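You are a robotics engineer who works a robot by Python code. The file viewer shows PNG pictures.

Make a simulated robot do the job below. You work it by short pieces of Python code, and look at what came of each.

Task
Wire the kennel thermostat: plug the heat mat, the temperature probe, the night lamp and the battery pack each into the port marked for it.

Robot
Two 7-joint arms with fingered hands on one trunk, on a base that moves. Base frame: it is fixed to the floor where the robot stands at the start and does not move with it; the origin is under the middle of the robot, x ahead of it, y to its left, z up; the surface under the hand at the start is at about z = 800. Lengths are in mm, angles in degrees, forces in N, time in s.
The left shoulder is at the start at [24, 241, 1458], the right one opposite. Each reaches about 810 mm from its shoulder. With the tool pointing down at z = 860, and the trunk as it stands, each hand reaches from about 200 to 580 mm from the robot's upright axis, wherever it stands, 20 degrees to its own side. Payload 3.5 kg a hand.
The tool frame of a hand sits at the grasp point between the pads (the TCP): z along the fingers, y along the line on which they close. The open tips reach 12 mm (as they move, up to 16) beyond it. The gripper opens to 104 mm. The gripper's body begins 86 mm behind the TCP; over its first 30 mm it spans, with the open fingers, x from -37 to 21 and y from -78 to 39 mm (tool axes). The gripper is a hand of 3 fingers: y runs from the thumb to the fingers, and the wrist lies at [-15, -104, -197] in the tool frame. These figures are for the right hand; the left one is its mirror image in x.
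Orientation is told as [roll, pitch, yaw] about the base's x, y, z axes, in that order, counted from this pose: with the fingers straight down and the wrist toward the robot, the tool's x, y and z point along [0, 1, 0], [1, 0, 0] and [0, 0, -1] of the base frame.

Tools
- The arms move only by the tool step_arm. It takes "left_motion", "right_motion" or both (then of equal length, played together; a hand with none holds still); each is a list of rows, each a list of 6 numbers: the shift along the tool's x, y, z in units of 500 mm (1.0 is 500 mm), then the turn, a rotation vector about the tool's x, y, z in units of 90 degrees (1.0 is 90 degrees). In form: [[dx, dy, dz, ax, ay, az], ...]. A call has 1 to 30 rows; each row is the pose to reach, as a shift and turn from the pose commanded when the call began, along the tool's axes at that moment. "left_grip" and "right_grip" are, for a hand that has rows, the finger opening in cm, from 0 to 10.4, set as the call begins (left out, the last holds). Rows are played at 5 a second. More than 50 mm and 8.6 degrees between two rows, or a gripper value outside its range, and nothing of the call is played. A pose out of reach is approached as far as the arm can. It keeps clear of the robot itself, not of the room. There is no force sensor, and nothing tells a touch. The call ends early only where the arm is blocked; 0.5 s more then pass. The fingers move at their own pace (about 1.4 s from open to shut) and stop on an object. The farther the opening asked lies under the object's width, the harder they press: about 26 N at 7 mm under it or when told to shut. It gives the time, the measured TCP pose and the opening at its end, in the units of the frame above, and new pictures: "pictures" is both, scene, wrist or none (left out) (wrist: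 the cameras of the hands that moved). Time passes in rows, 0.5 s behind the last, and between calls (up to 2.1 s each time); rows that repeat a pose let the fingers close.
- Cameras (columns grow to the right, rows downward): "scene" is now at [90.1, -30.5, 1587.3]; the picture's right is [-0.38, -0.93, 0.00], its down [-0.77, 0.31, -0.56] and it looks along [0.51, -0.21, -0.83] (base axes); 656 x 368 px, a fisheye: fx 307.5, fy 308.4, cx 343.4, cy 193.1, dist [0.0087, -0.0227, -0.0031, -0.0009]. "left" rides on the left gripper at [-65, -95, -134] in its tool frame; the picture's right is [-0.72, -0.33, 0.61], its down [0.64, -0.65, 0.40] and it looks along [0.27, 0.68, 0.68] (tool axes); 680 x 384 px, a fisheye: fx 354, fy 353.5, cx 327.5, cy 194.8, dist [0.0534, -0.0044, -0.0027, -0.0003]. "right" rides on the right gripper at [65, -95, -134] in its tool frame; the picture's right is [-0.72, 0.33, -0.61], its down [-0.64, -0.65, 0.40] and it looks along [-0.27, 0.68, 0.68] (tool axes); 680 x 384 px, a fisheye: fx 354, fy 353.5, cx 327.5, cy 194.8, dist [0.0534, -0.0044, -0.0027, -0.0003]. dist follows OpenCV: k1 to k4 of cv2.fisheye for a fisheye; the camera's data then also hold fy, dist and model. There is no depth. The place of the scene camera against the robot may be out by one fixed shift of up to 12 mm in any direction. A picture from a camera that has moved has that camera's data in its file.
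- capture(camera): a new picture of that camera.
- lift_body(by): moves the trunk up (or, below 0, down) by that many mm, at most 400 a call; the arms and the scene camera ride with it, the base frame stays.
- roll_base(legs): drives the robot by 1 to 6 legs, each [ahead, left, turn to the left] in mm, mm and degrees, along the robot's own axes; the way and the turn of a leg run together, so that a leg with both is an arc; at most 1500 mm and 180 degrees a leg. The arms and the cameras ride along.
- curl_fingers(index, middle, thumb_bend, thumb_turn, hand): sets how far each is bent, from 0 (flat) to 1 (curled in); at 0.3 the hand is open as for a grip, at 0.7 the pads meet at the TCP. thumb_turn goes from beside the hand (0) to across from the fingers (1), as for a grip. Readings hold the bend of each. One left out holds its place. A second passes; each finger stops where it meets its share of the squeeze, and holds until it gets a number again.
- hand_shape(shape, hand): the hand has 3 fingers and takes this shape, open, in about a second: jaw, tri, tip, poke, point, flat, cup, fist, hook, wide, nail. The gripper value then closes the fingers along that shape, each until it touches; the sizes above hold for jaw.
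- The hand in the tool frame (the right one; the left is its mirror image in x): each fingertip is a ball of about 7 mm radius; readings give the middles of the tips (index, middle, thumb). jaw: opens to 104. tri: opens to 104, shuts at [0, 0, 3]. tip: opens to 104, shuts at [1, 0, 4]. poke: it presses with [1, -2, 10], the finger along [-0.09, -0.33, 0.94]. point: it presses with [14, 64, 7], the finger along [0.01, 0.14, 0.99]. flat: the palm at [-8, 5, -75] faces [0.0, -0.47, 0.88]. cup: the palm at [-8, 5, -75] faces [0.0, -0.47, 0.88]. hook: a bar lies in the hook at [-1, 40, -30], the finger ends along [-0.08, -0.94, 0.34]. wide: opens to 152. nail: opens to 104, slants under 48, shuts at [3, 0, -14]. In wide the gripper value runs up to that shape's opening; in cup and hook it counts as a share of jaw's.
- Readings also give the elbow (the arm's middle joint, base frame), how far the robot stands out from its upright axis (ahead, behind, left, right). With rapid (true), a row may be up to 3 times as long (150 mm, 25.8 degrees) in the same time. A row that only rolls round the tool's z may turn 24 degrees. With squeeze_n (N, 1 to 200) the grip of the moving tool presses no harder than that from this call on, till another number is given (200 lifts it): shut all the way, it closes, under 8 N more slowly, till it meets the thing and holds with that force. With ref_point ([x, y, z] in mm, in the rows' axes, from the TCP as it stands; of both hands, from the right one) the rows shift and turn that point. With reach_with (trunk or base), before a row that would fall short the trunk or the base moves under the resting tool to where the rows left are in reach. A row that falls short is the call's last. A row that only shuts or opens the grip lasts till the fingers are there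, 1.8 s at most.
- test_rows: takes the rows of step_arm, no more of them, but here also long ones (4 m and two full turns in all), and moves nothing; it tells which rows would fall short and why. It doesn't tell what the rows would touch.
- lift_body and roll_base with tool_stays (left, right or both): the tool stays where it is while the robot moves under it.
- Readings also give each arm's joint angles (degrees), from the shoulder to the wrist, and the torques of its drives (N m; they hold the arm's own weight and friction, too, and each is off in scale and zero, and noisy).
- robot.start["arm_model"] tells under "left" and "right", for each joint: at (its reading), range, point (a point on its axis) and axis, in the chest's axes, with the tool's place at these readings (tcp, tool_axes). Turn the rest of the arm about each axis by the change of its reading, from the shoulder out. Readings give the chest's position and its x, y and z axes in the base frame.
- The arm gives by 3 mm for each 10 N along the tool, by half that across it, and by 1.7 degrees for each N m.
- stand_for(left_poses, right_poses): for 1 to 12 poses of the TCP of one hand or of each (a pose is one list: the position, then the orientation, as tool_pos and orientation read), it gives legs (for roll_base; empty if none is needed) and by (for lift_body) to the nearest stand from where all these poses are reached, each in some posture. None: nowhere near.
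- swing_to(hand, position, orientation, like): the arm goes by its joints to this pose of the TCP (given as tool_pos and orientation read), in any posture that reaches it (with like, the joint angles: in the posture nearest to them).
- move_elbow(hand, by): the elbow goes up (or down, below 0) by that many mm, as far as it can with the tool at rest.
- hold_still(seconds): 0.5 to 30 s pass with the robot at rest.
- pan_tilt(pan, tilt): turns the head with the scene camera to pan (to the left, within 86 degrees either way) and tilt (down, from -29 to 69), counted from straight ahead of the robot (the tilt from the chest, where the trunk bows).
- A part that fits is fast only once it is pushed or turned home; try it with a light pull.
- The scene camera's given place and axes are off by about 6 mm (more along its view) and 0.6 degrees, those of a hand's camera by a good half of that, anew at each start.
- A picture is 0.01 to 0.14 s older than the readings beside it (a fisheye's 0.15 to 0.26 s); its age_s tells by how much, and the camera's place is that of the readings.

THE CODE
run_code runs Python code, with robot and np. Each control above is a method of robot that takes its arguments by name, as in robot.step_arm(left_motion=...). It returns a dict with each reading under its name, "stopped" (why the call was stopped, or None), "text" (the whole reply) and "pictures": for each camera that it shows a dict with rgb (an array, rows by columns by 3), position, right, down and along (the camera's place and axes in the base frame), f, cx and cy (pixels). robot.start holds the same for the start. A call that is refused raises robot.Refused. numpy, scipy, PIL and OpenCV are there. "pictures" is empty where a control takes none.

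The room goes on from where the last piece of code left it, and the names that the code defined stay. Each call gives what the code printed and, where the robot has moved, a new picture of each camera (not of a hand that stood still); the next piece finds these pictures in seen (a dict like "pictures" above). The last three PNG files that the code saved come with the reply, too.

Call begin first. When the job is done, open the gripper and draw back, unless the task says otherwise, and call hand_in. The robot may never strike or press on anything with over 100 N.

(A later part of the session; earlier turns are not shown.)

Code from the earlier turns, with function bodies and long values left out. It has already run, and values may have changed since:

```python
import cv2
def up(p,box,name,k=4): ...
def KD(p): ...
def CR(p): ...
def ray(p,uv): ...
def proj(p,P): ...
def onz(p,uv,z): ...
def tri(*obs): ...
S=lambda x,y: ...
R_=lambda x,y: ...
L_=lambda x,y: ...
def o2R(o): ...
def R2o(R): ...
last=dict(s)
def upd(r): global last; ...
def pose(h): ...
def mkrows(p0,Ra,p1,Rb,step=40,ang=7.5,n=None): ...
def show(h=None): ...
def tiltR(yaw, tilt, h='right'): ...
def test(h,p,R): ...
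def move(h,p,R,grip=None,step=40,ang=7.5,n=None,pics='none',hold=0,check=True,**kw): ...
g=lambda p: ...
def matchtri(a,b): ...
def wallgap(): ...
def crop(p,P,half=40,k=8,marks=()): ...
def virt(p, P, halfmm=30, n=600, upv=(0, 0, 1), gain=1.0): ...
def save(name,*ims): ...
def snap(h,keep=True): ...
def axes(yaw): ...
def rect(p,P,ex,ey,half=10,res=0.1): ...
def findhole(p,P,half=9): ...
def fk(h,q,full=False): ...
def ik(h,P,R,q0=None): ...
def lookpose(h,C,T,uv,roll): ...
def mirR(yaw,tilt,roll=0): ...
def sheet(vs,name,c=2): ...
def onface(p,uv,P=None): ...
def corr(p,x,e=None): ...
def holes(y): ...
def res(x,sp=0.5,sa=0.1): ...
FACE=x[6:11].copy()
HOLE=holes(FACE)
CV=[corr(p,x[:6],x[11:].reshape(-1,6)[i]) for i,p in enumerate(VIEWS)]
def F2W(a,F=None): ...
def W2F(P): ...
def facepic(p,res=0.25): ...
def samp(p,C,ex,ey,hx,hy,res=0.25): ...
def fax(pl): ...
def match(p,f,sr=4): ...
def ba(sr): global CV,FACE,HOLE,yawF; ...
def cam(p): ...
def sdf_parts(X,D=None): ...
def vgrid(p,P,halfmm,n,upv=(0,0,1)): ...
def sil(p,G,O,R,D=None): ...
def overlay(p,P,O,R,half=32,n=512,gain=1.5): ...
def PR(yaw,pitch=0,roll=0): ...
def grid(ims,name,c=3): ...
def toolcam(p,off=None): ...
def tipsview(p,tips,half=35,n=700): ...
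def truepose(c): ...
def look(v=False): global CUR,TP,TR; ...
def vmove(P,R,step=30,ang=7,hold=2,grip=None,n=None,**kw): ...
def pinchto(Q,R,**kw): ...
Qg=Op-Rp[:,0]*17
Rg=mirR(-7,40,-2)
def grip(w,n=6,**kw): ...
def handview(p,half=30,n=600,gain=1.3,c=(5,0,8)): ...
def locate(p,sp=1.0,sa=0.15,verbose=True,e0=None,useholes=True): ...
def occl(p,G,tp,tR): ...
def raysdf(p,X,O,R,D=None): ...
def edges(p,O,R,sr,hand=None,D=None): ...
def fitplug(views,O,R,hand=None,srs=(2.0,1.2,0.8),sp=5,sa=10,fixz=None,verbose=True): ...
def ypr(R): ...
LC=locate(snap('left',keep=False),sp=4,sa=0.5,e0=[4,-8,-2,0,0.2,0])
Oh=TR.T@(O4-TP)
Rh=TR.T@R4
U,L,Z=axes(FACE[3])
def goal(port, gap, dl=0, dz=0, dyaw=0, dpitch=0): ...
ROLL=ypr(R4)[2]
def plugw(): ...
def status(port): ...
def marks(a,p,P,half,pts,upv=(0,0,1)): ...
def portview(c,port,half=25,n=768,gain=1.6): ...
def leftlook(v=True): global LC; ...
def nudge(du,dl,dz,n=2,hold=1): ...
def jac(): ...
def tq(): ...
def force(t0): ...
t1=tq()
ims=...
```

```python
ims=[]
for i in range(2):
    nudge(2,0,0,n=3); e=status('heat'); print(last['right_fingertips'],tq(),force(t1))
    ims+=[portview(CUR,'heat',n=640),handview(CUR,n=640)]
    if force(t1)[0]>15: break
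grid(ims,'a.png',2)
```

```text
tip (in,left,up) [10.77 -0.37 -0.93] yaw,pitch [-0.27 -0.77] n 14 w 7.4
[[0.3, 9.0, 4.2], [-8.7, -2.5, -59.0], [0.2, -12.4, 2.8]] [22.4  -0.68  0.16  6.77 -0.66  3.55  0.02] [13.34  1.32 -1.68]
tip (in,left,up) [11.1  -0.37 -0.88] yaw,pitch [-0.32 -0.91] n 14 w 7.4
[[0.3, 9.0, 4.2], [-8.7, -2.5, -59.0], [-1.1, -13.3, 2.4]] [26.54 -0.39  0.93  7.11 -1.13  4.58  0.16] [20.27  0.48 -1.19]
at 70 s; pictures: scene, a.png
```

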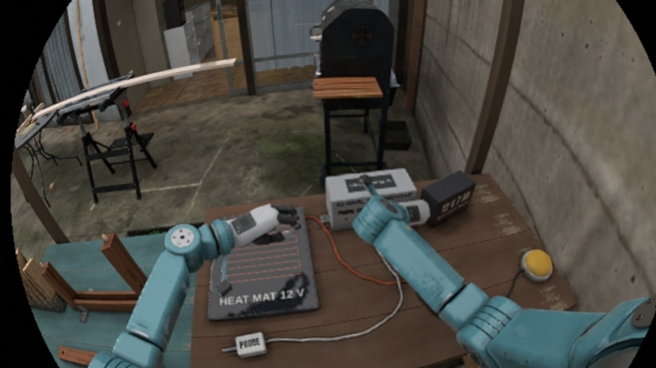

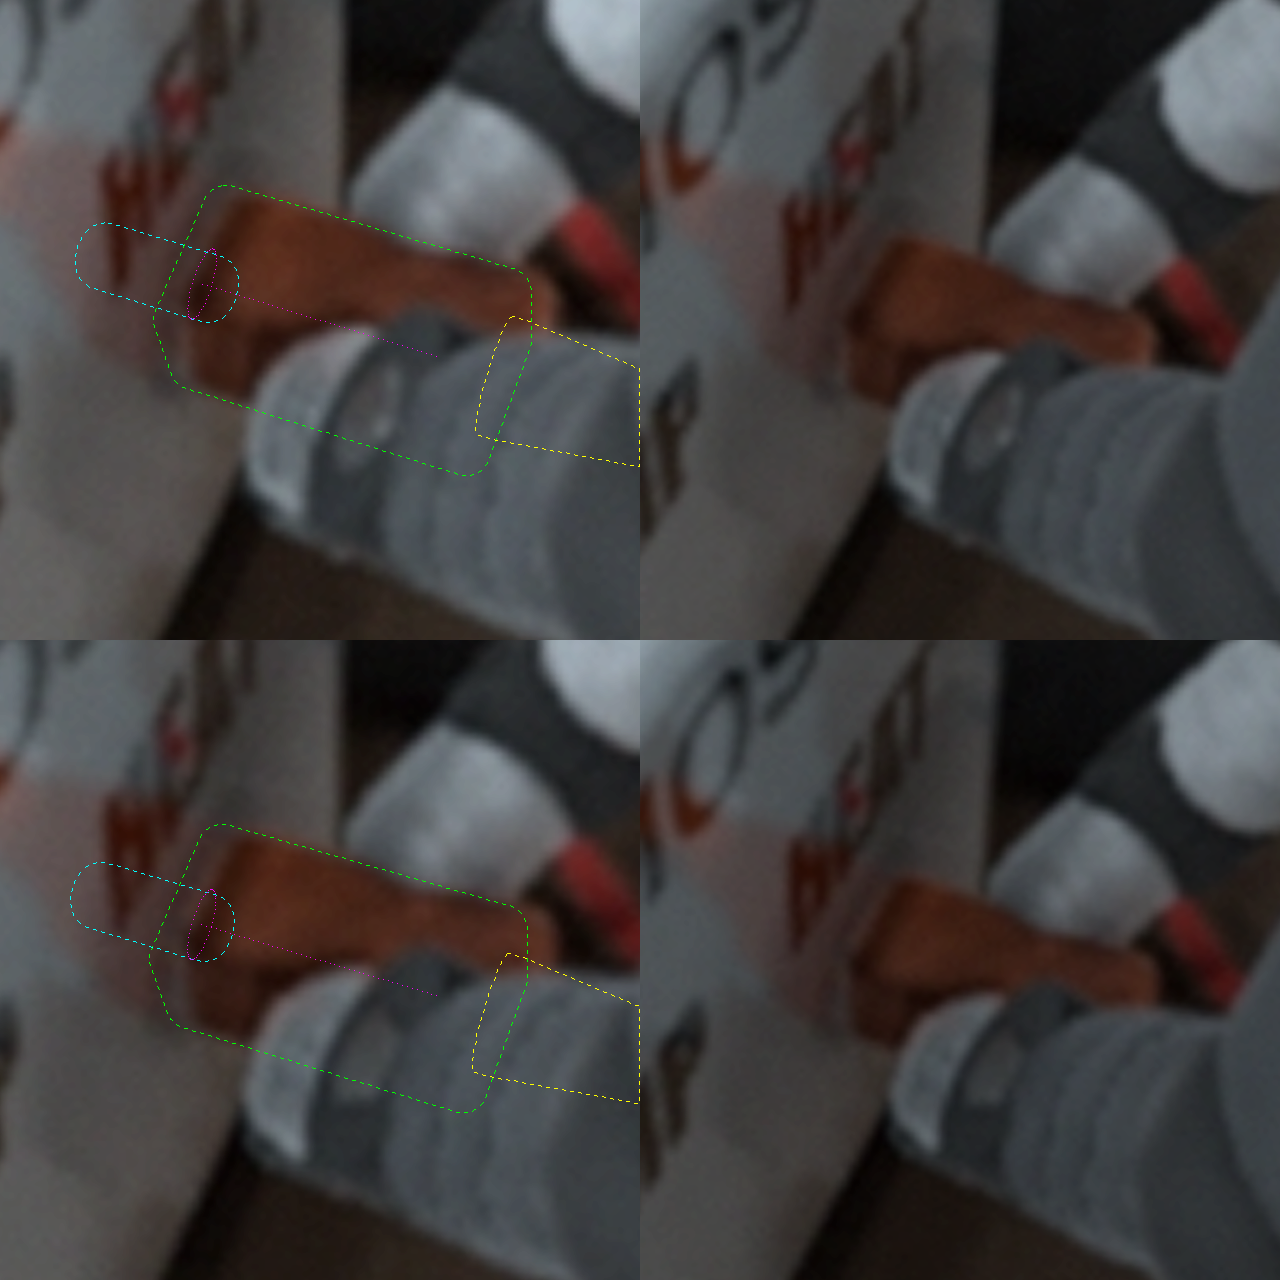

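```python
ims=[]
for d in (-4,-3.5,-1.5):
    nudge(d,0,0,n=4); e=status('heat'); print(tq(),force(t1))
    ims+=[portview(CUR,'heat',n=600)]
grid(ims,'a.png',3)
```

```text
tip (in,left,up) [10.95 -0.44 -1.1 ] yaw,pitch [-0.25 -0.71] n 14 w 7.5
[21.87 -0.1   0.38  6.73 -0.9   2.81 -0.01] [9.19 0.37 0.27]
tip (in,left,up) [ 9.98 -0.26 -1.19] yaw,pitch [-0.13 -0.52] n 14 w 8.2
[19.52 -0.55  0.43  6.53 -0.59  1.82  0.01] [2.77 0.95 1.  ]
tip (in,left,up) [ 9.49 -0.01 -1.24] yaw,pitch [-0.04 -0.47] n 14 w 8.2
[19.31 -1.05  0.16  6.26 -0.68  1.08  0.  ] [-1.96  1.08  2.97]
at 73 s; pictures: scene, a.png
```

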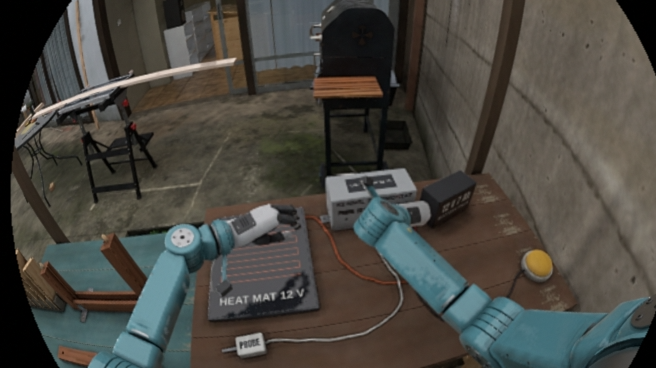

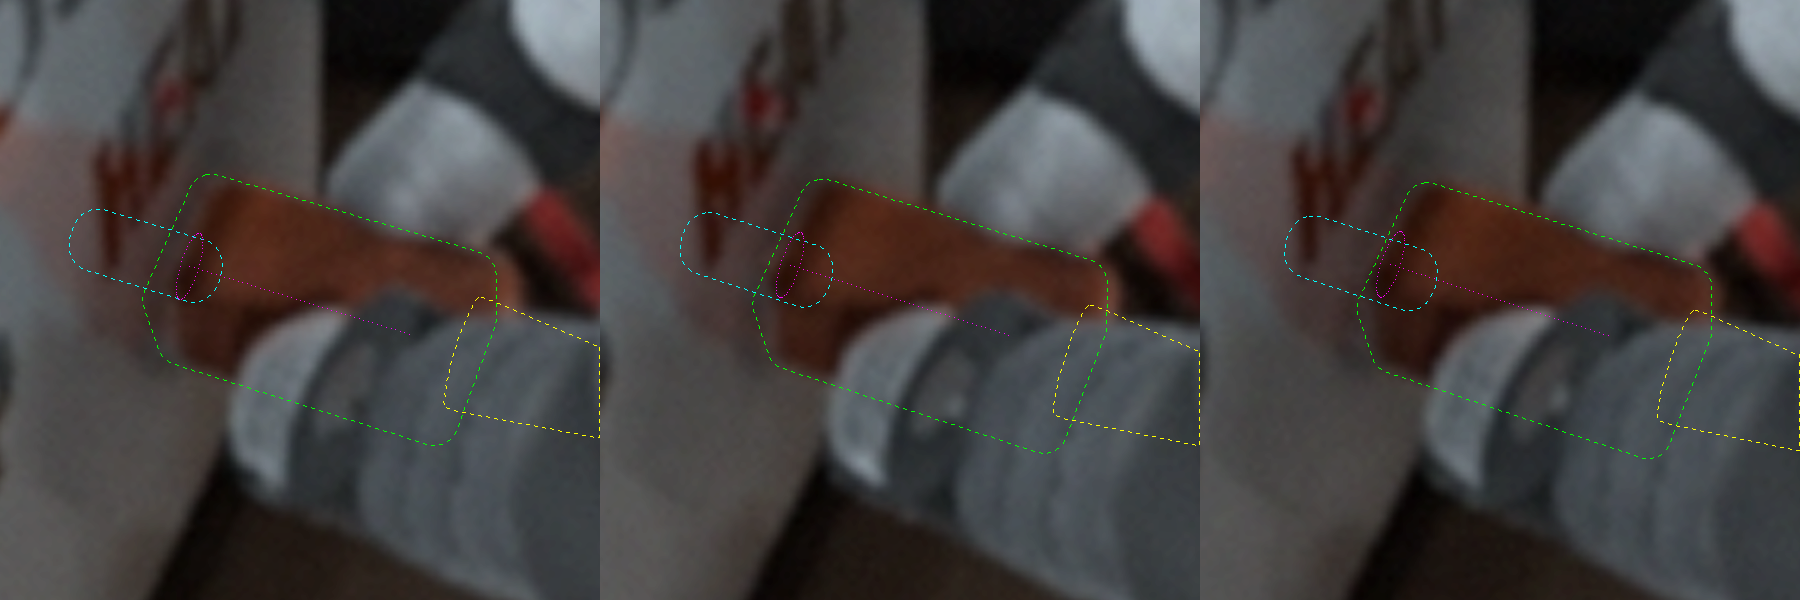

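```python
def seated(c,port,half=25,n=600,gain=1.8):
    R=PR(FACE[3],0,ROLL); return overlay(c,HOLE[port]-U*10,HOLE[port],R,half,n,gain)
ims=[seated(CUR,'heat')]
nudge(-1.5,0,0,n=3); e=status('heat'); print(tq(),force(t1)); ims.append(seated(CUR,'heat'))
nudge(1.5,0,0,n=3); e=status('heat'); print(tq(),force(t1))
grip(3.0); e=status('heat'); print(tq(),force(t1)); ims.append(seated(CUR,'heat'))
grid(ims,'a.png',3)
```

```text
tip (in,left,up) [ 9.09  0.28 -1.27] yaw,pitch [-0.03 -0.39] n 14 w 7.5
[16.47 -0.31  0.54  6.21 -0.63  0.54 -0.07] [-4.96  0.18  2.53]
tip (in,left,up) [ 9.21  0.46 -1.14] yaw,pitch [-0.06 -0.44] n 14 w 7.5
[18.52 -1.34  0.22  6.49 -0.57  1.36 -0.04] [-0.89  1.62  2.12]
w 27.7 [[0.5, 21.4, 4.8], [-8.9, -4.3, -47.5], [0.3, -22.6, 3.2]] [0.57, 0.93, 0.59, 1.0]
tip (in,left,up) [9.5  1.84 0.36] yaw,pitch [ 0.09 -0.4 ] n 14 w 27.7
[15.97  0.91  1.21  4.93 -0.66  0.2  -0.12] [-4.   -2.45  0.25]
at 78 s; pictures: scene, right, a.png
```

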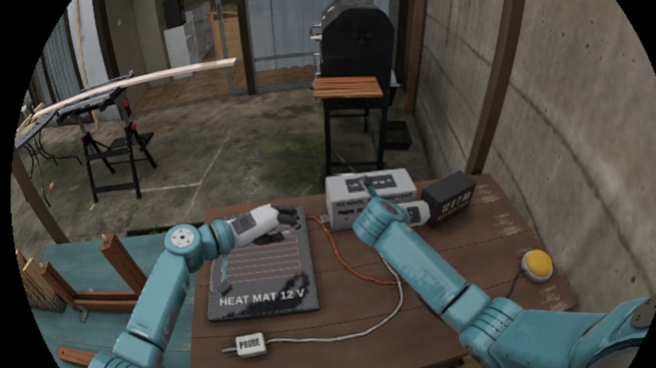

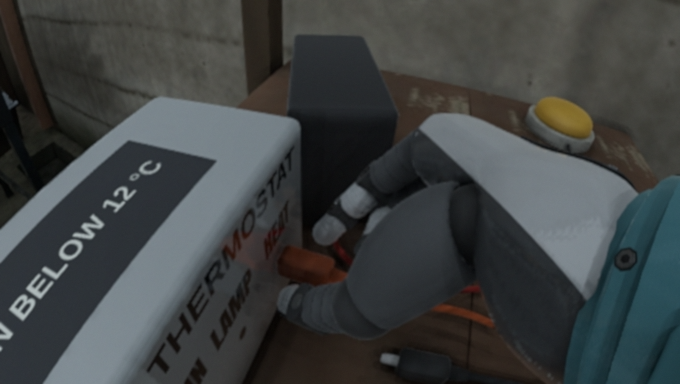

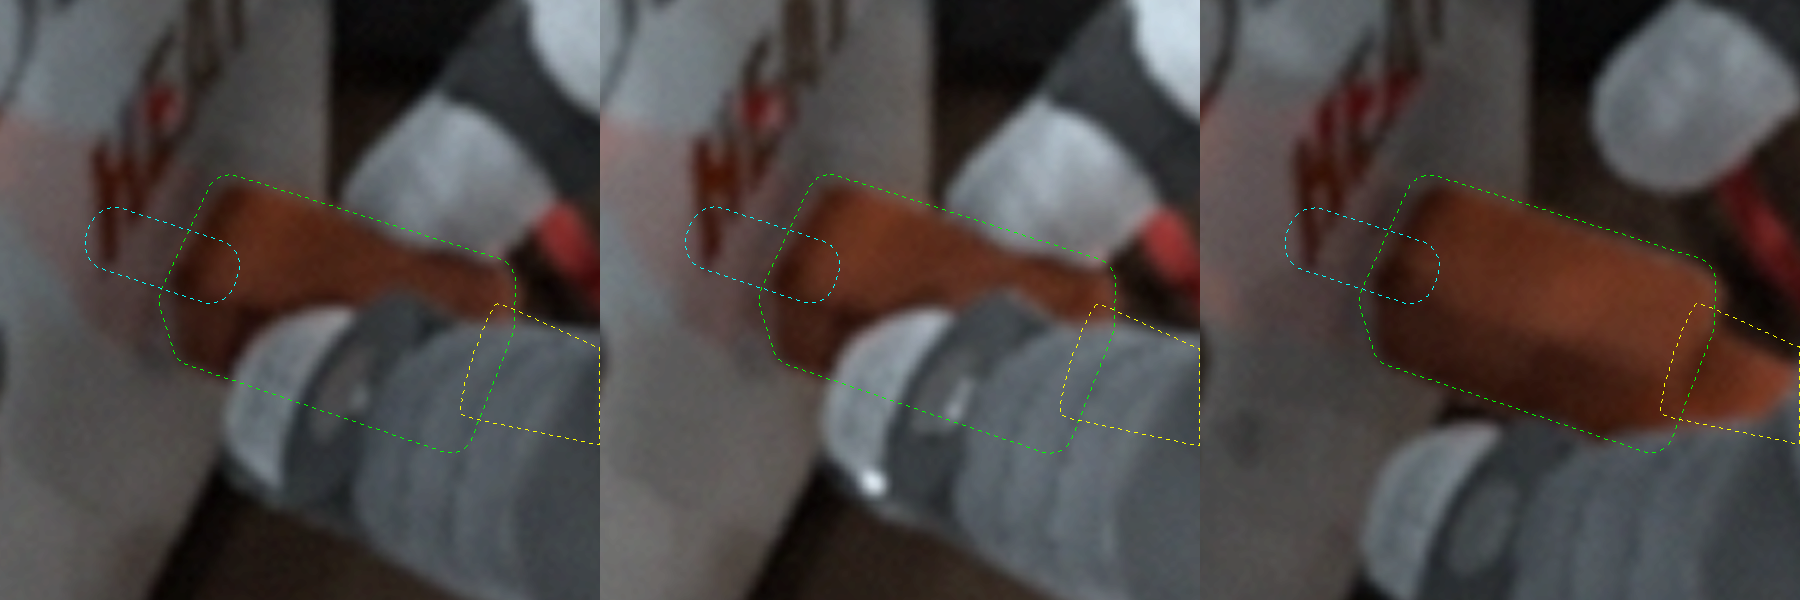

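```python
vmove(TP-U*15+Z*35,TR,step=12)
vmove(np.array([575,-235,915.]),mirR(-5,35),step=25); W1=CUR
vmove(np.array([585,-190,900.]),mirR(-5,40,-2),step=25); W2=CUR
leftlook()
def topview(c,x0=380,x1=700,y0=-340,y1=-40,z=809,res=0.3,gain=1.4):
    xs=np.arange(x1,x0,-res); ys=np.arange(y1,y0,-res); G=np.stack([xs[:,None]+0*ys[None],0*xs[:,None]+ys[None],z+0*xs[:,None]+0*ys[None]],-1)
    m=proj(c,G).astype(np.float32); return np.clip(cv2.remap(c['rgb'],m[...,0],m[...,1],cv2.INTER_CUBIC)*float(gain),0,255).astype(np.uint8)
sheet([W1,W2],'a.png'); save('b.png',virt(LC,[600,-220,820],110,1100,gain=1.4)[0])
```

```text
left locate n 8 e [ 3.5  -8.52 -2.2   0.21 -0.27  0.18] rms px 0.13
at 81 s; pictures: scene, right, a.png, b.png
```

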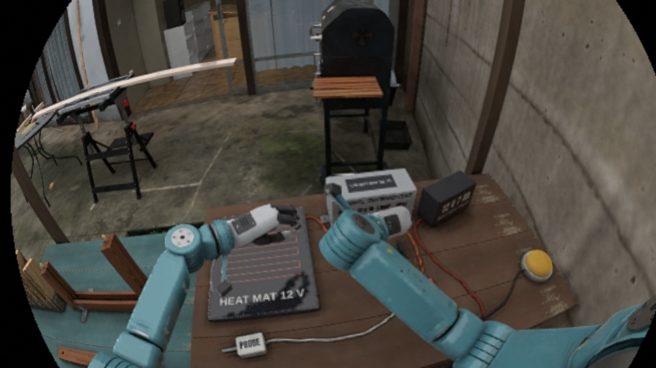

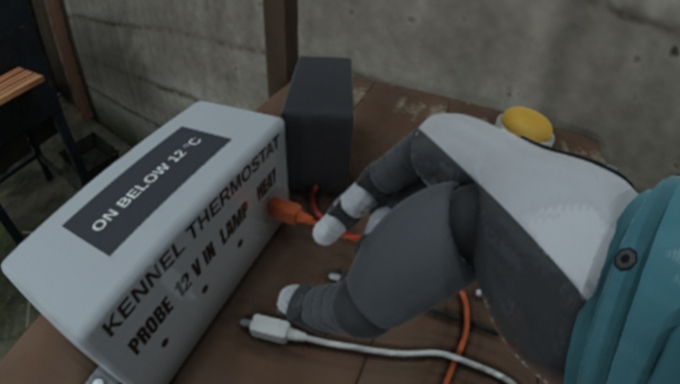

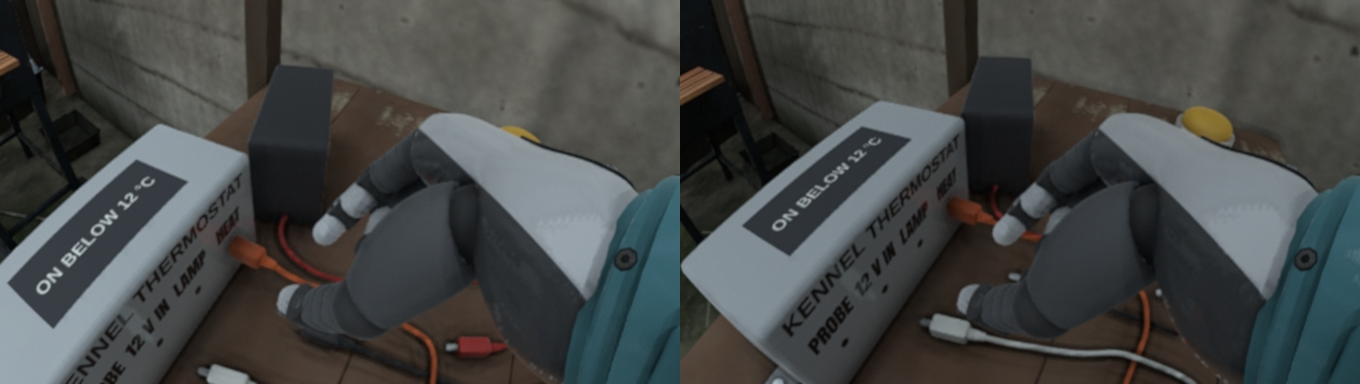

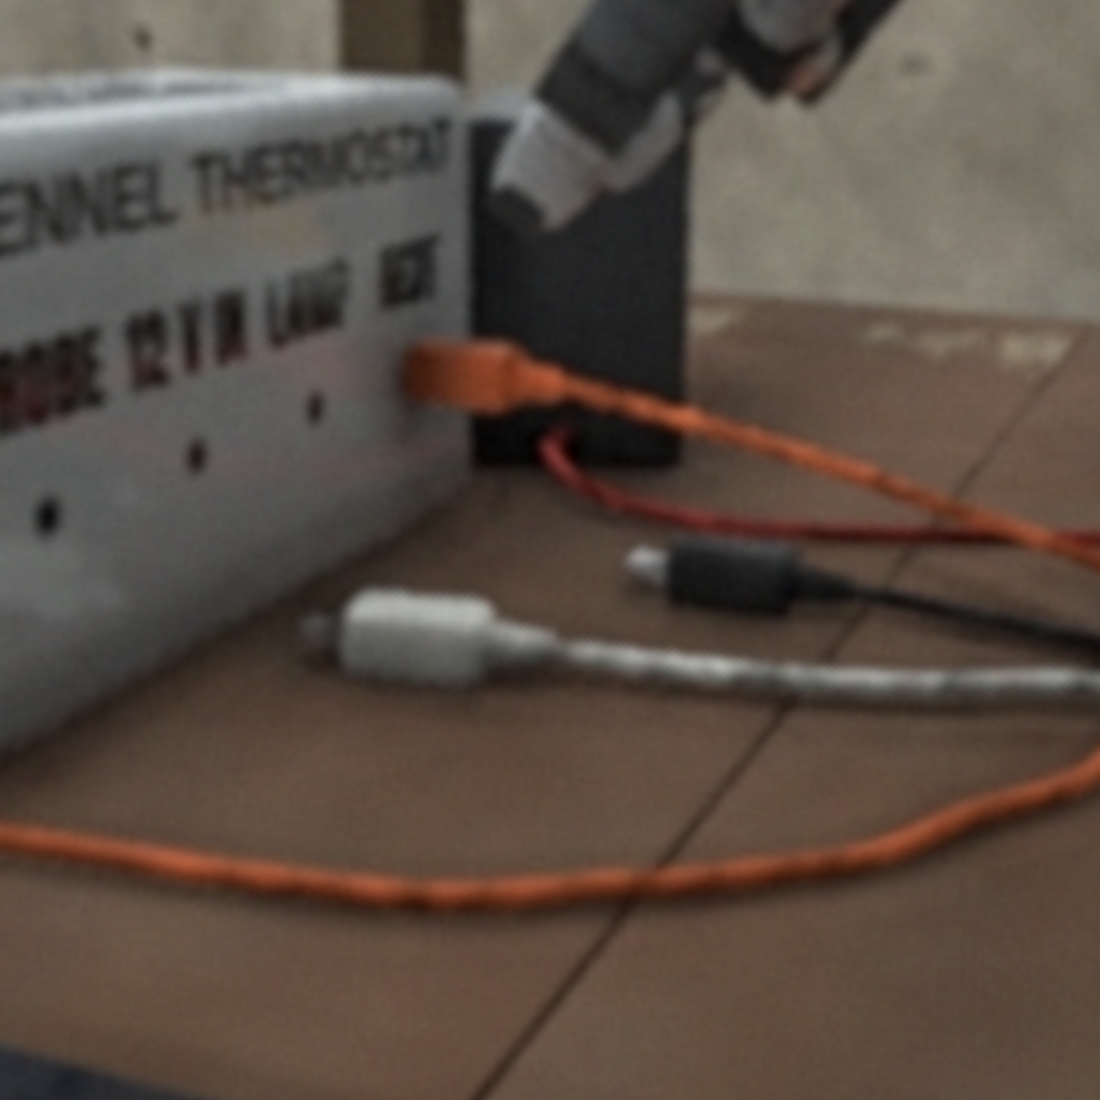

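```python
pl,Rl=pose('left'); r=move('left',pl+[-10,120,10],Rl); show('left')
vs=[virt(c,[620,-190,810],32,512,gain=1.3) for c in (W2,CV[3],CV[2])]
Oi=np.array([628,-191,810.3]); 
grid([overlay(c,[620,-190,810],Oi,PR(-3),gain=1.3) for c in (W2,CV[3],CV[2],CV[7],CV[12],LC)],'a.png')
```

```text
left [608.6, 116.0, 914.0] [11.7, -41.2, -81.8] w 9.9 J [37.8, 16.2, -25.6, 67.6, 101.7, -57.4, -89.0] elb [282.5, 383.3, 1005.1] t 82.5
at 82 s; pictures: scene, left, a.png
```

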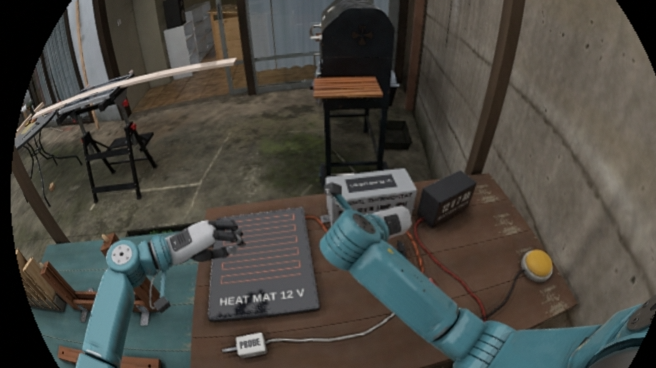

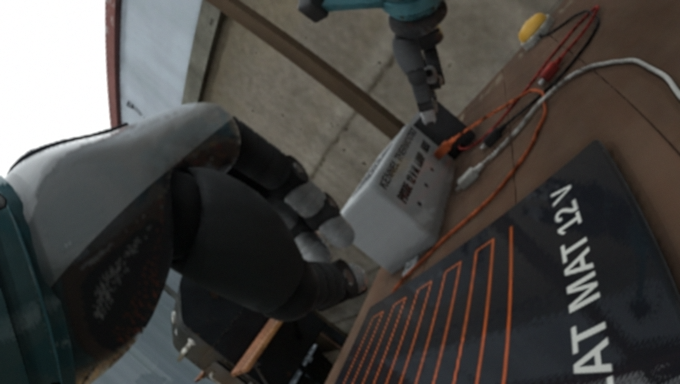

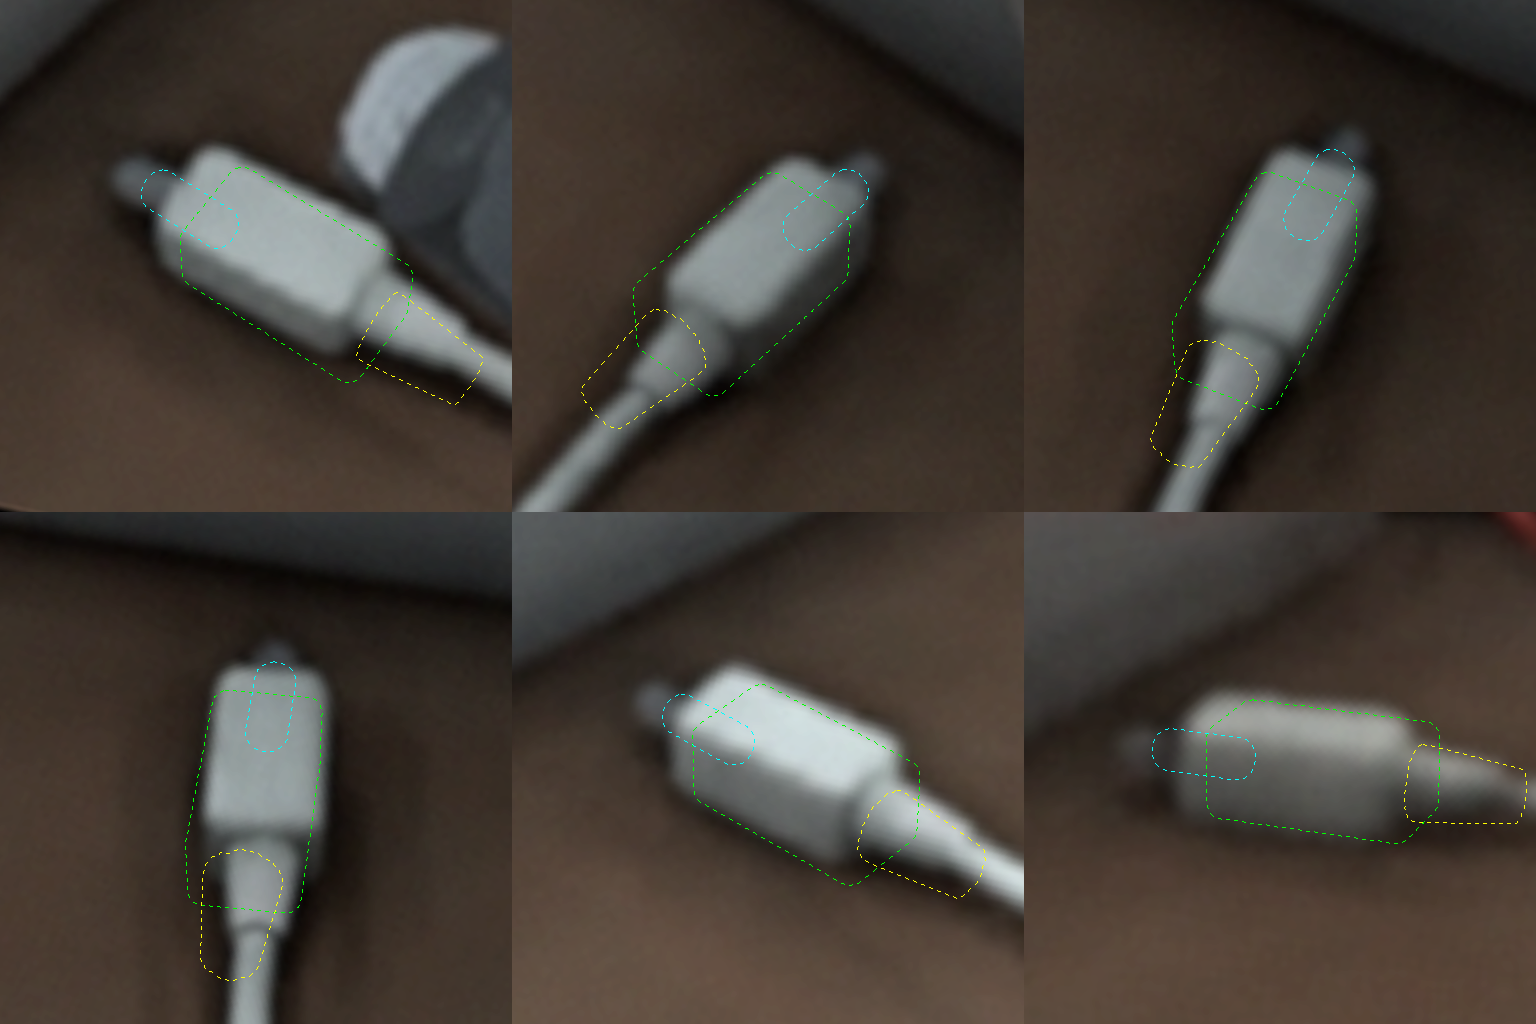

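```python
Op,Rp=fitplug([W2,CV[3],CV[2],CV[7],CV[12]],np.array([632,-191.5,810.3]),PR(0))
Op2,Rp2=fitplug([W2],Op,Rp,sp=[3,3,0.3],sa=[3,1,6])
def approach(Op,Rp,back=17,w=3.0,tilt=40):
    global Qg,Rg
    Qg=Op-Rp[:,0]*back; Qg[2]=812.0; Rg=mirR(ypr(Rp)[0],tilt,-2)
    pinchto(Qg+[0,0,28],Rg,grip=w,step=20)
    pinchto(Qg+[0,0,10],Rg,step=8)
approach(Op,Rp)
save('a.png',overlay(W2,Op-Rp[:,0]*12,Op,Rp,half=40,n=700,gain=1.2),overlay(CUR,Op-Rp[:,0]*12,Op,Rp,half=40,n=700,gain=1.2))
```

```text
fit [ 632.16 -191.33  810.3 ] yaw,pitch,roll [ 1.06 -0.7  -0.35] n [182, 168, 187, 182, 192] med 0.16
fit [ 631.94 -191.44  810.25] yaw,pitch,roll [-0.7  -4.61 -0.05] n [183] med 0.1
pinch err [-0.22  0.35  0.96] ang [-0.21 -0.37 -0.35] read [613.5, -190.3, 843.0] w 27.7
pinch err [0.25 0.62 0.72] ang [0.4  0.06 0.41] read [613.5, -189.6, 824.3] w 27.7
at 85 s; pictures: scene, right, a.png
```

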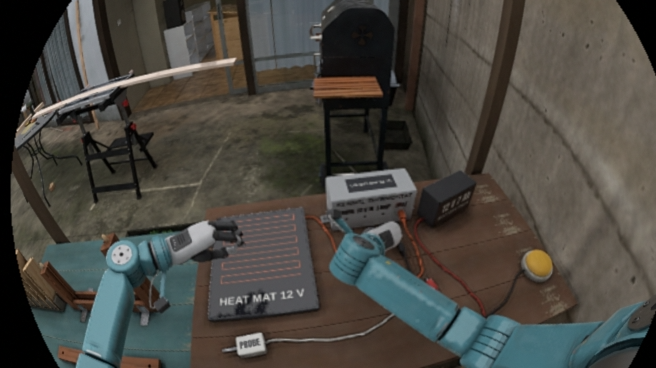

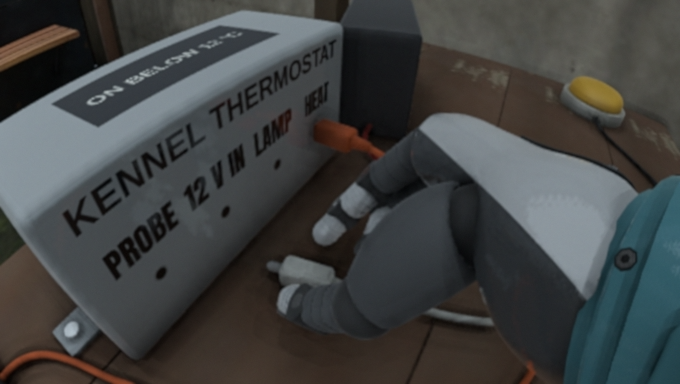

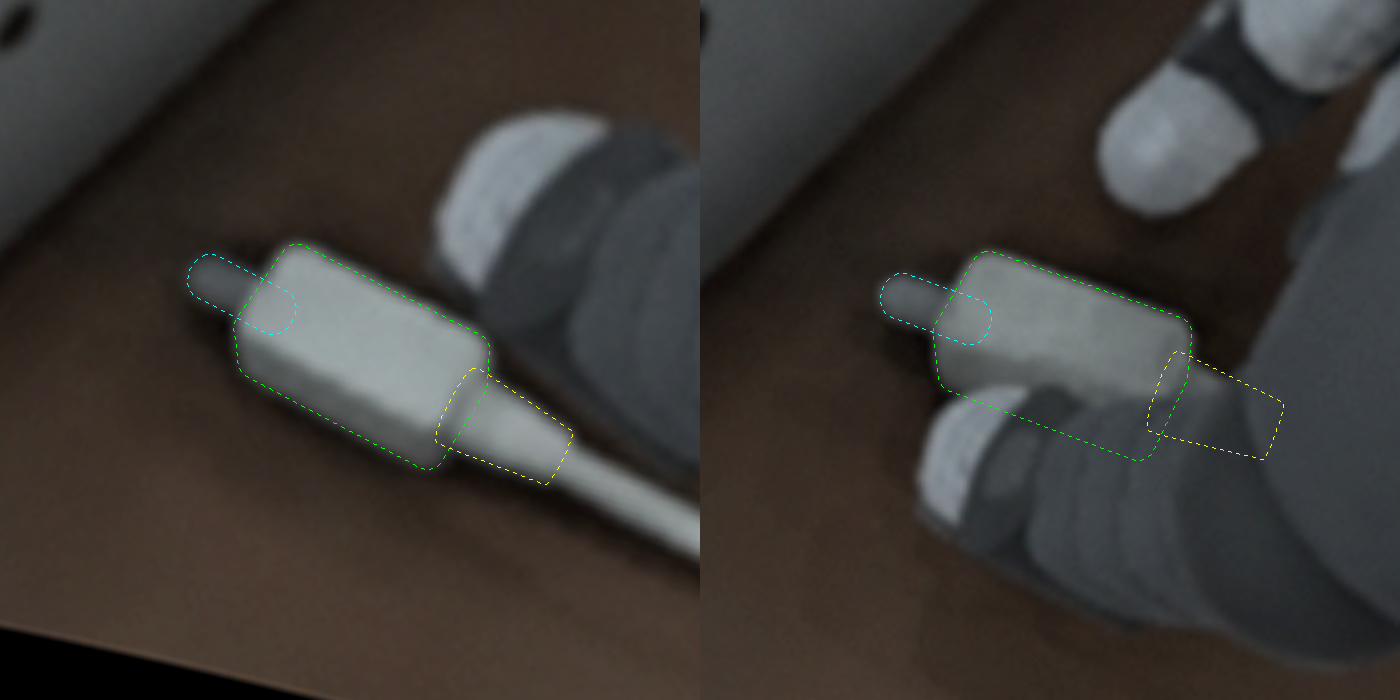

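```python
PIN=np.array([0,-1.2,3.4])
def descend_close():
    pinchto(Qg+[0,0,2.5],Rg,step=5,hold=1)
    for i in range(2):
        d=Qg-(TP+TR@PIN)
        if np.abs(d).max()<0.6: break
        vmove(TP+d,TR,n=2,hold=1); print('err',TP+TR@PIN-Qg)
    grip(0.0)
descend_close(); G0=CUR
vmove(TP+[0,0,10],TR,step=4); vmove(TP+[-10,0,22],TR,step=8)
print(last['right_grip_width'],last['right_fingertips'])
O5,R5=fitplug([CUR],TP+TR@Oh,TR@Rh,hand=(TP,TR),sp=2,sa=[8,2,4])
leftlook()
save('a.png',handview(G0),overlay(CUR,O5-R5[:,0]*8,O5,R5,n=600),overlay(LC,O5-R5[:,0]*8,O5,R5,n=600))
```

```text
pinch err [-0.11  0.04  0.68] ang [-0.03  0.2   0.34] read [614.1, -191.6, 814.8] w 27.7
err [-0.35  0.05  0.01]
w 11.4 [[1.5, 10.0, 4.4], [-8.8, -3.3, -57.2], [0.8, -13.6, 2.3]] [0.68, 1.0, 0.64, 1.0]
11.4 [[1.5, 10.0, 4.4], [-8.3, -1.6, -58.4], [0.8, -13.6, 2.3]]
fit [ 621.72 -189.1   843.1 ] yaw,pitch,roll [ 3.26  0.77 -6.34] n [118] med 0.15
locate: only 0
at 92 s; pictures: scene, right, a.png
```

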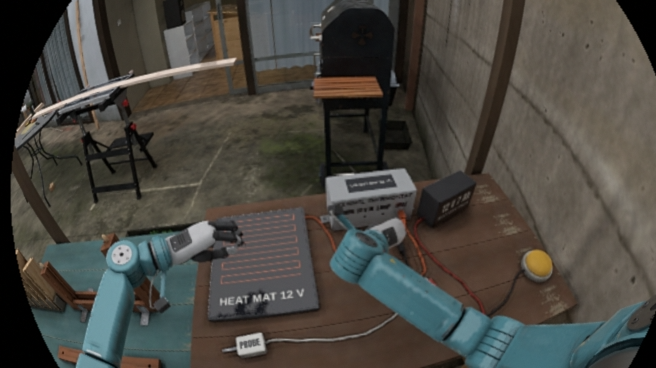

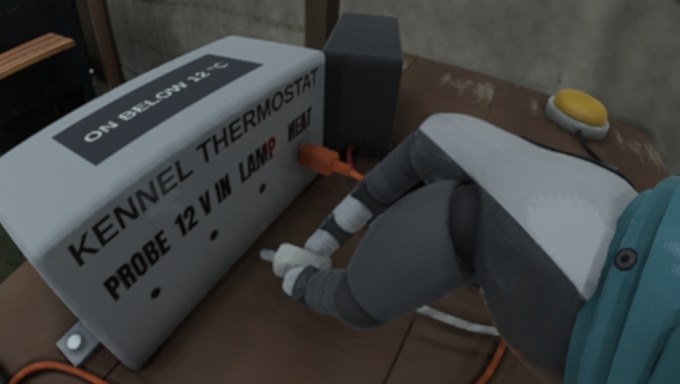

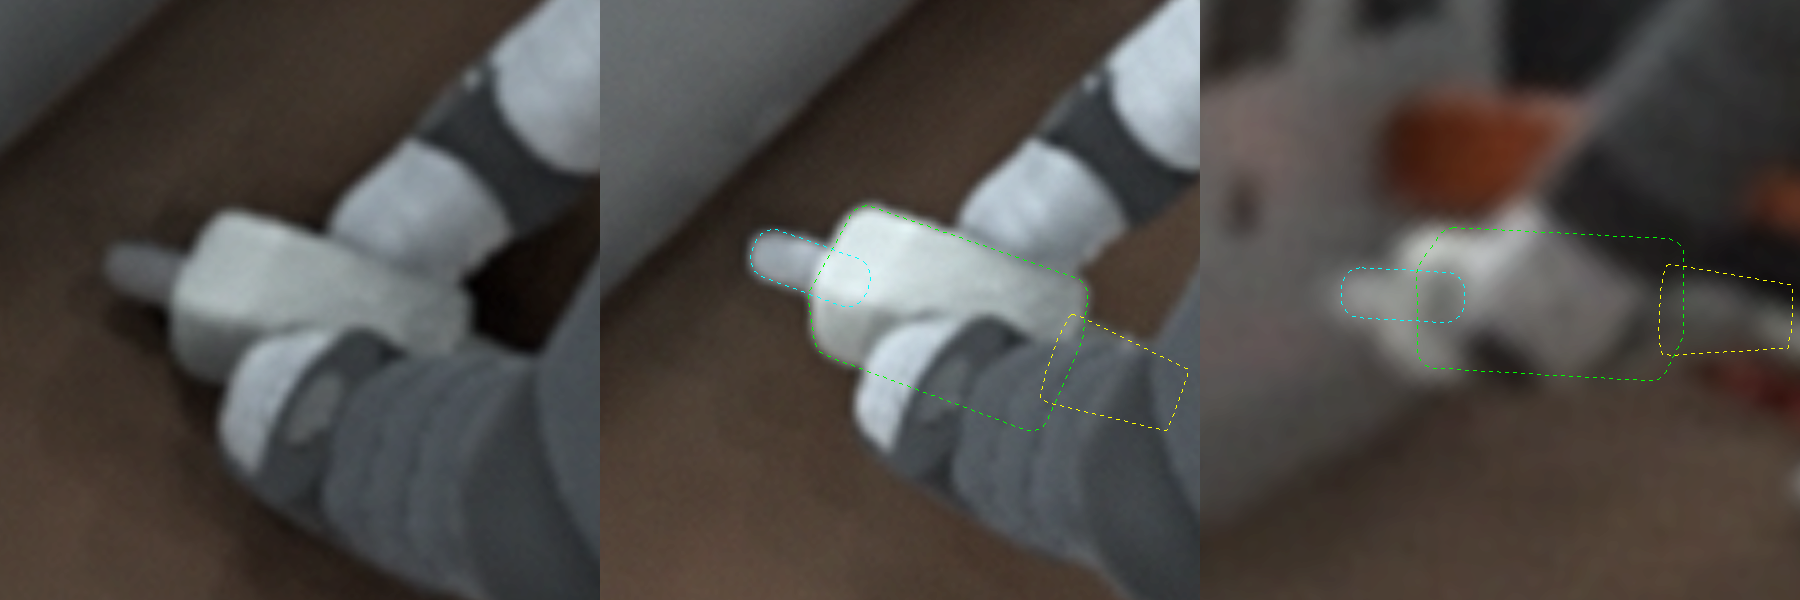

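```python
_match=match
def match(p,f,sr=4):
    if p.get('h')!='left': return _match(p,f,sr)
    ex,ey=fax(f['pl']); C=F2W(f['c']); J=np.c_[proj(p,C+ex)-proj(p,C),proj(p,C+ey)-proj(p,C)]
    Ji=np.linalg.inv(J); S=Ji@Ji.T*0.8**2; sx=np.sqrt(max(S[0,0]-0.3,0.01))*4; sy=np.sqrt(max(S[1,1]-0.3,0.01))*4
    if sx>14 or sy>14: return None
    big=samp(CV[f['ref']],C,ex,ey,f['hx']+8,f['hy']+8)[0]; T=cv2.GaussianBlur(big,(0,0),sigmaX=sx,sigmaY=sy)[32:-32,32:-32]
    return _match(p,dict(f,T=np.ascontiguousarray(T)),sr)
Oh0,Rh0=Oh.copy(),Rh.copy()
Oh=TR.T@(O5-TP); Rh=TR.T@R5; ROLL=ypr(R5)[2]; print(Oh,Oh0)
for gap,dz in ((25,3),(8,0)):
    vmove(*goal('probe',gap,dz=dz),step=12); e=status('probe')
nudge(-5-e[0],-0.8*e[1],-0.8*e[2]); e=status('probe')
leftlook(); show('right')
O6,R6=fitplug([CUR],*plugw(),hand=(TP,TR),sp=1,sa=[8,2,4],srs=(1,0.8)); print(TR.T@(O6-TP))
save('a.png',portview(CUR,'probe'),portview(LC,'probe'))
```

```text
[13.34 -3.57 13.7 ] [12.24 -1.91 16.33]
tip (in,left,up) [-25.1    0.32   2.05] yaw,pitch [0.35 0.37] n 23 w 11.0
tip (in,left,up) [-9.22 -1.43 -0.  ] yaw,pitch [-0.23 -0.28] n 19 w 11.0
tip (in,left,up) [-5.74  0.    0.09] yaw,pitch [-0.24 -0.12] n 22 w 11.0
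left locate n 8 e [  5.18 -13.97  -2.78   0.21  -0.15  -0.05] rms px 0.18
right [638.4, -142.3, 844.0] [38.6, -2.1, -101.3] w 11.0 J [38.0, -0.8, -35.4, 65.0, -35.6, -95.4, 142.2] elb [286.4, -150.9, 997.9] t 94.7
fit [ 654.56 -145.67  842.54] yaw,pitch,roll [-12.46   0.05  -2.15] n [114] med 0.15
[13.77 -2.64 14.06]
at 95 s; pictures: scene, right, a.png
```

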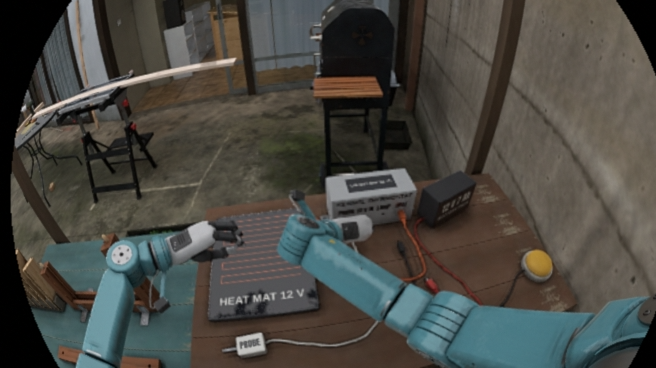

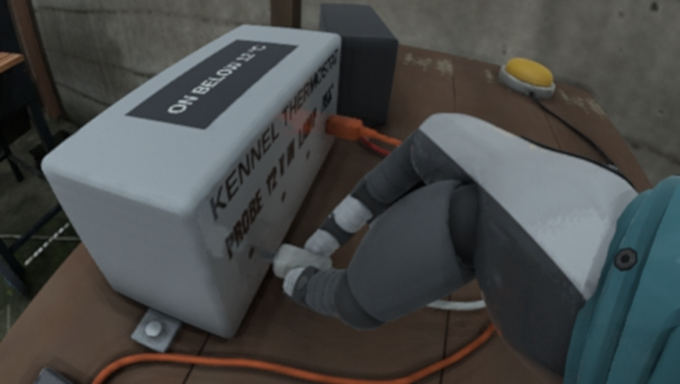

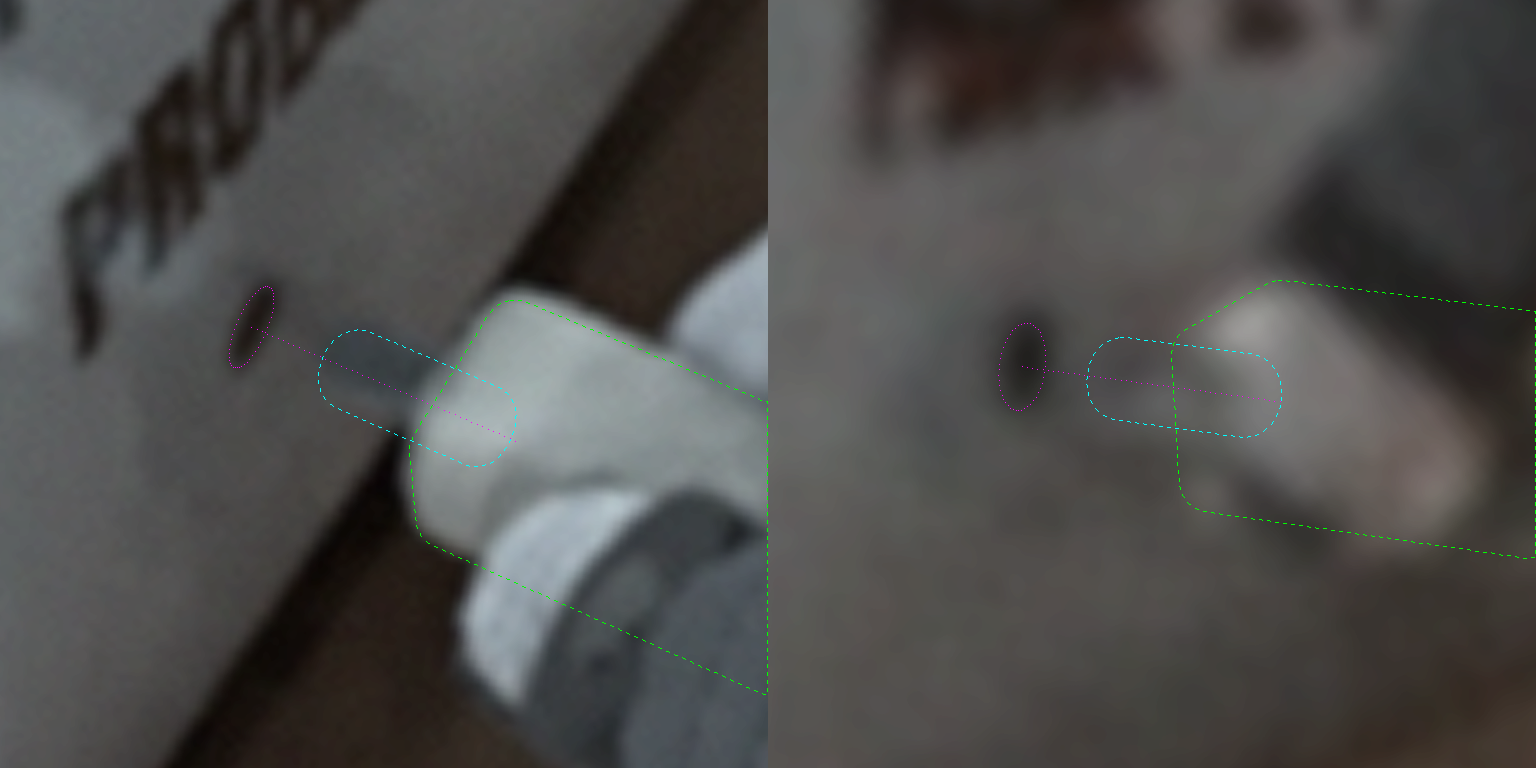

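```python
vmove(TP-U*30+Z*5,TR,step=12)
vmove(np.array([545,-125,873.]),TR,step=20)
T=TP+TR@Oh
P,R=lookpose('left',np.array([510,120,925.]),T,(500,150),0); print(P,CUR['position'])
r=move('left',P,R,hold=2,step=30); show('left')
LC['e']=np.array([3.5,-9,-2.2,0.2,-0.26,0.18]); leftlook(); look()
O,R=plugw()
save('a.png',overlay(CUR,O-R[:,0]*10,O,R,n=768,gain=1.2),overlay(LC,O-R[:,0]*10,O,R,n=768,gain=1.4))
```

```text
[631.98  -6.91 910.12] [ 532.51  -20.56 1012.37]
left [635.1, -7.1, 909.8] [11.6, -45.5, -76.8] w 9.9 J [41.9, -1.3, -26.7, 53.6, 97.5, -45.6, -95.3] elb [302.4, 290.5, 1015.5] t 98.7
left locate n 20 e [ 3.9  -7.6  -2.61  0.26  0.05 -0.09] rms px 0.17
at 99 s; pictures: scene, right, left, a.png
```

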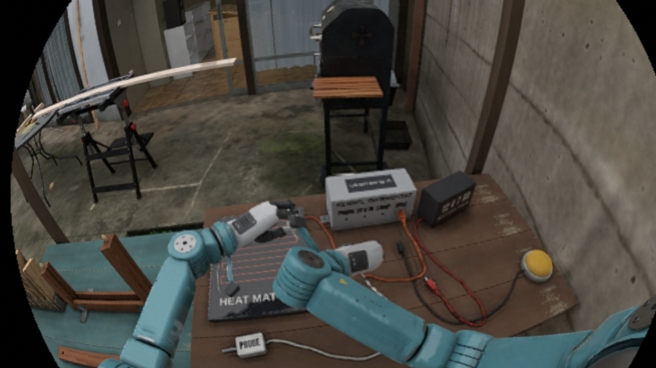

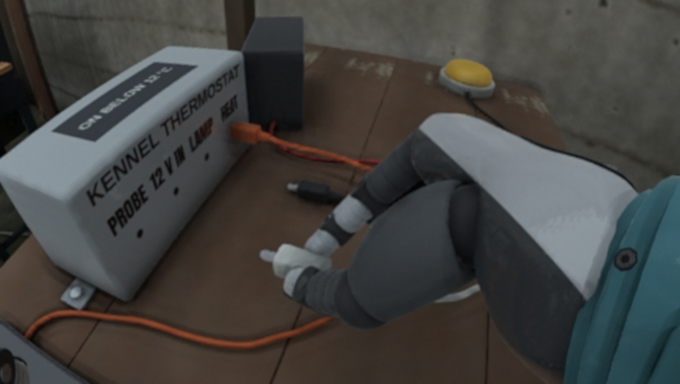

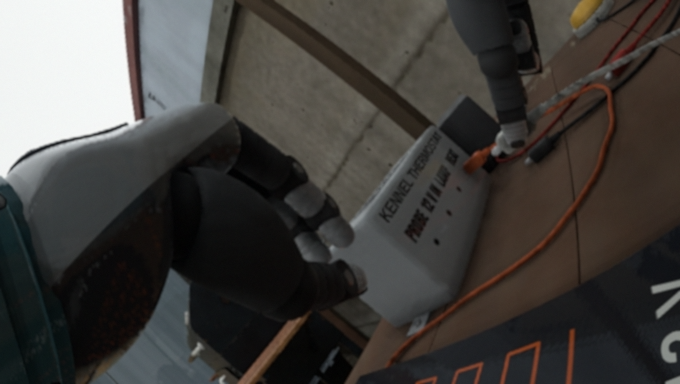

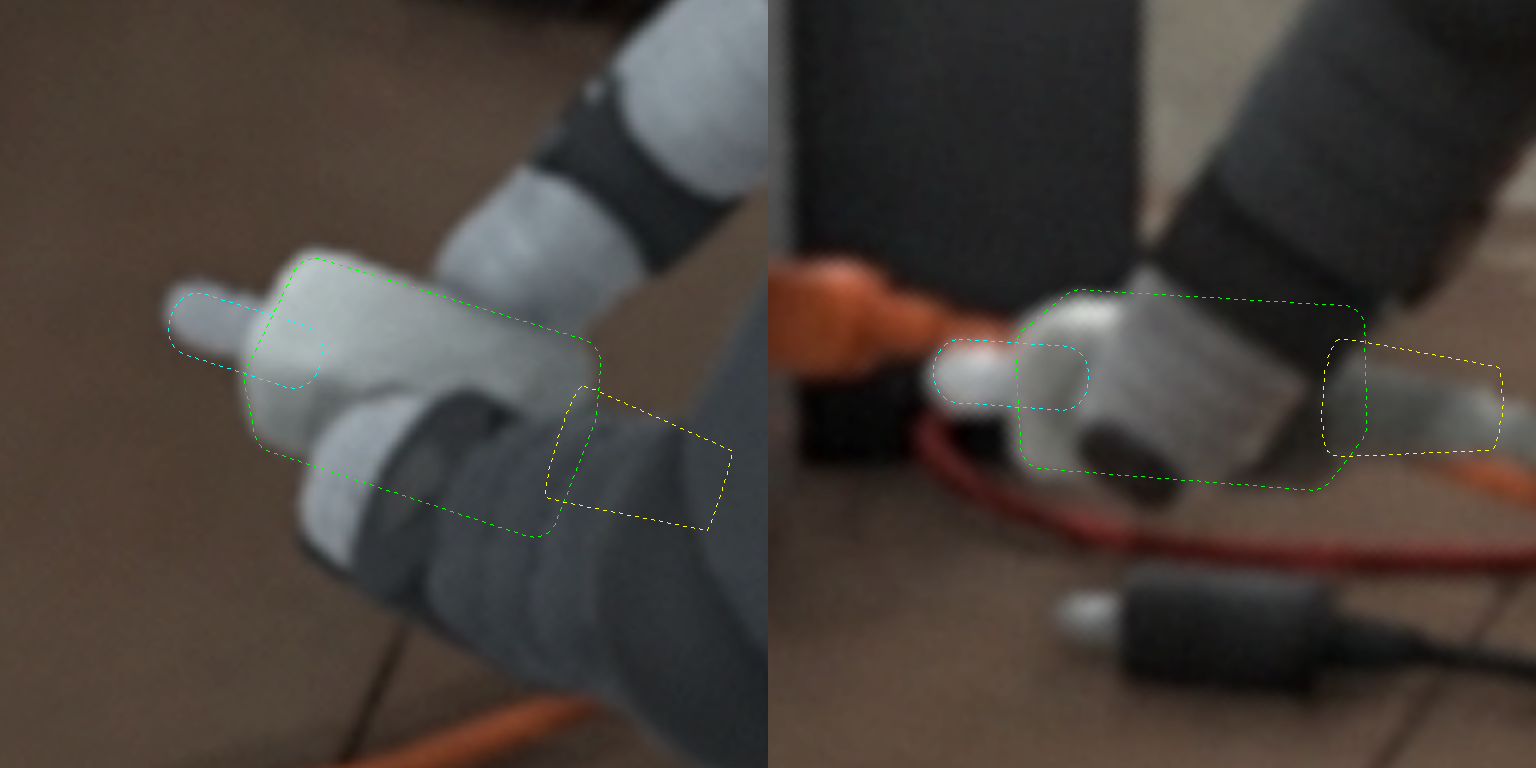

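```python
O7,R7=fitplug([CUR,LC],O,R,hand=(TP,TR),sp=4,sa=[8,3,5],srs=(1.5,1,0.8))
print(TR.T@(O7-TP),ypr(R))
save('a.png',overlay(CUR,O-R[:,0]*10,O7,R7,n=768,gain=1.2),overlay(LC,O-R[:,0]*10,O7,R7,n=768,gain=1.4))
Oh=TR.T@(O7-TP); Rh=TR.T@R7; ROLL=ypr(R7)[2]; M0=CUR
print(R2o(goal('probe',5)[1]))
```

```text
fit [ 566.47 -126.85  868.75] yaw,pitch,roll [-12.21  -0.38  -4.79] n [116, 105] med 0.2
[13.63 -2.15 15.09] [-8.91 -0.17 -6.32]
[ 39.13  -2.01 -97.81]
at 99 s; pictures: a.png
```

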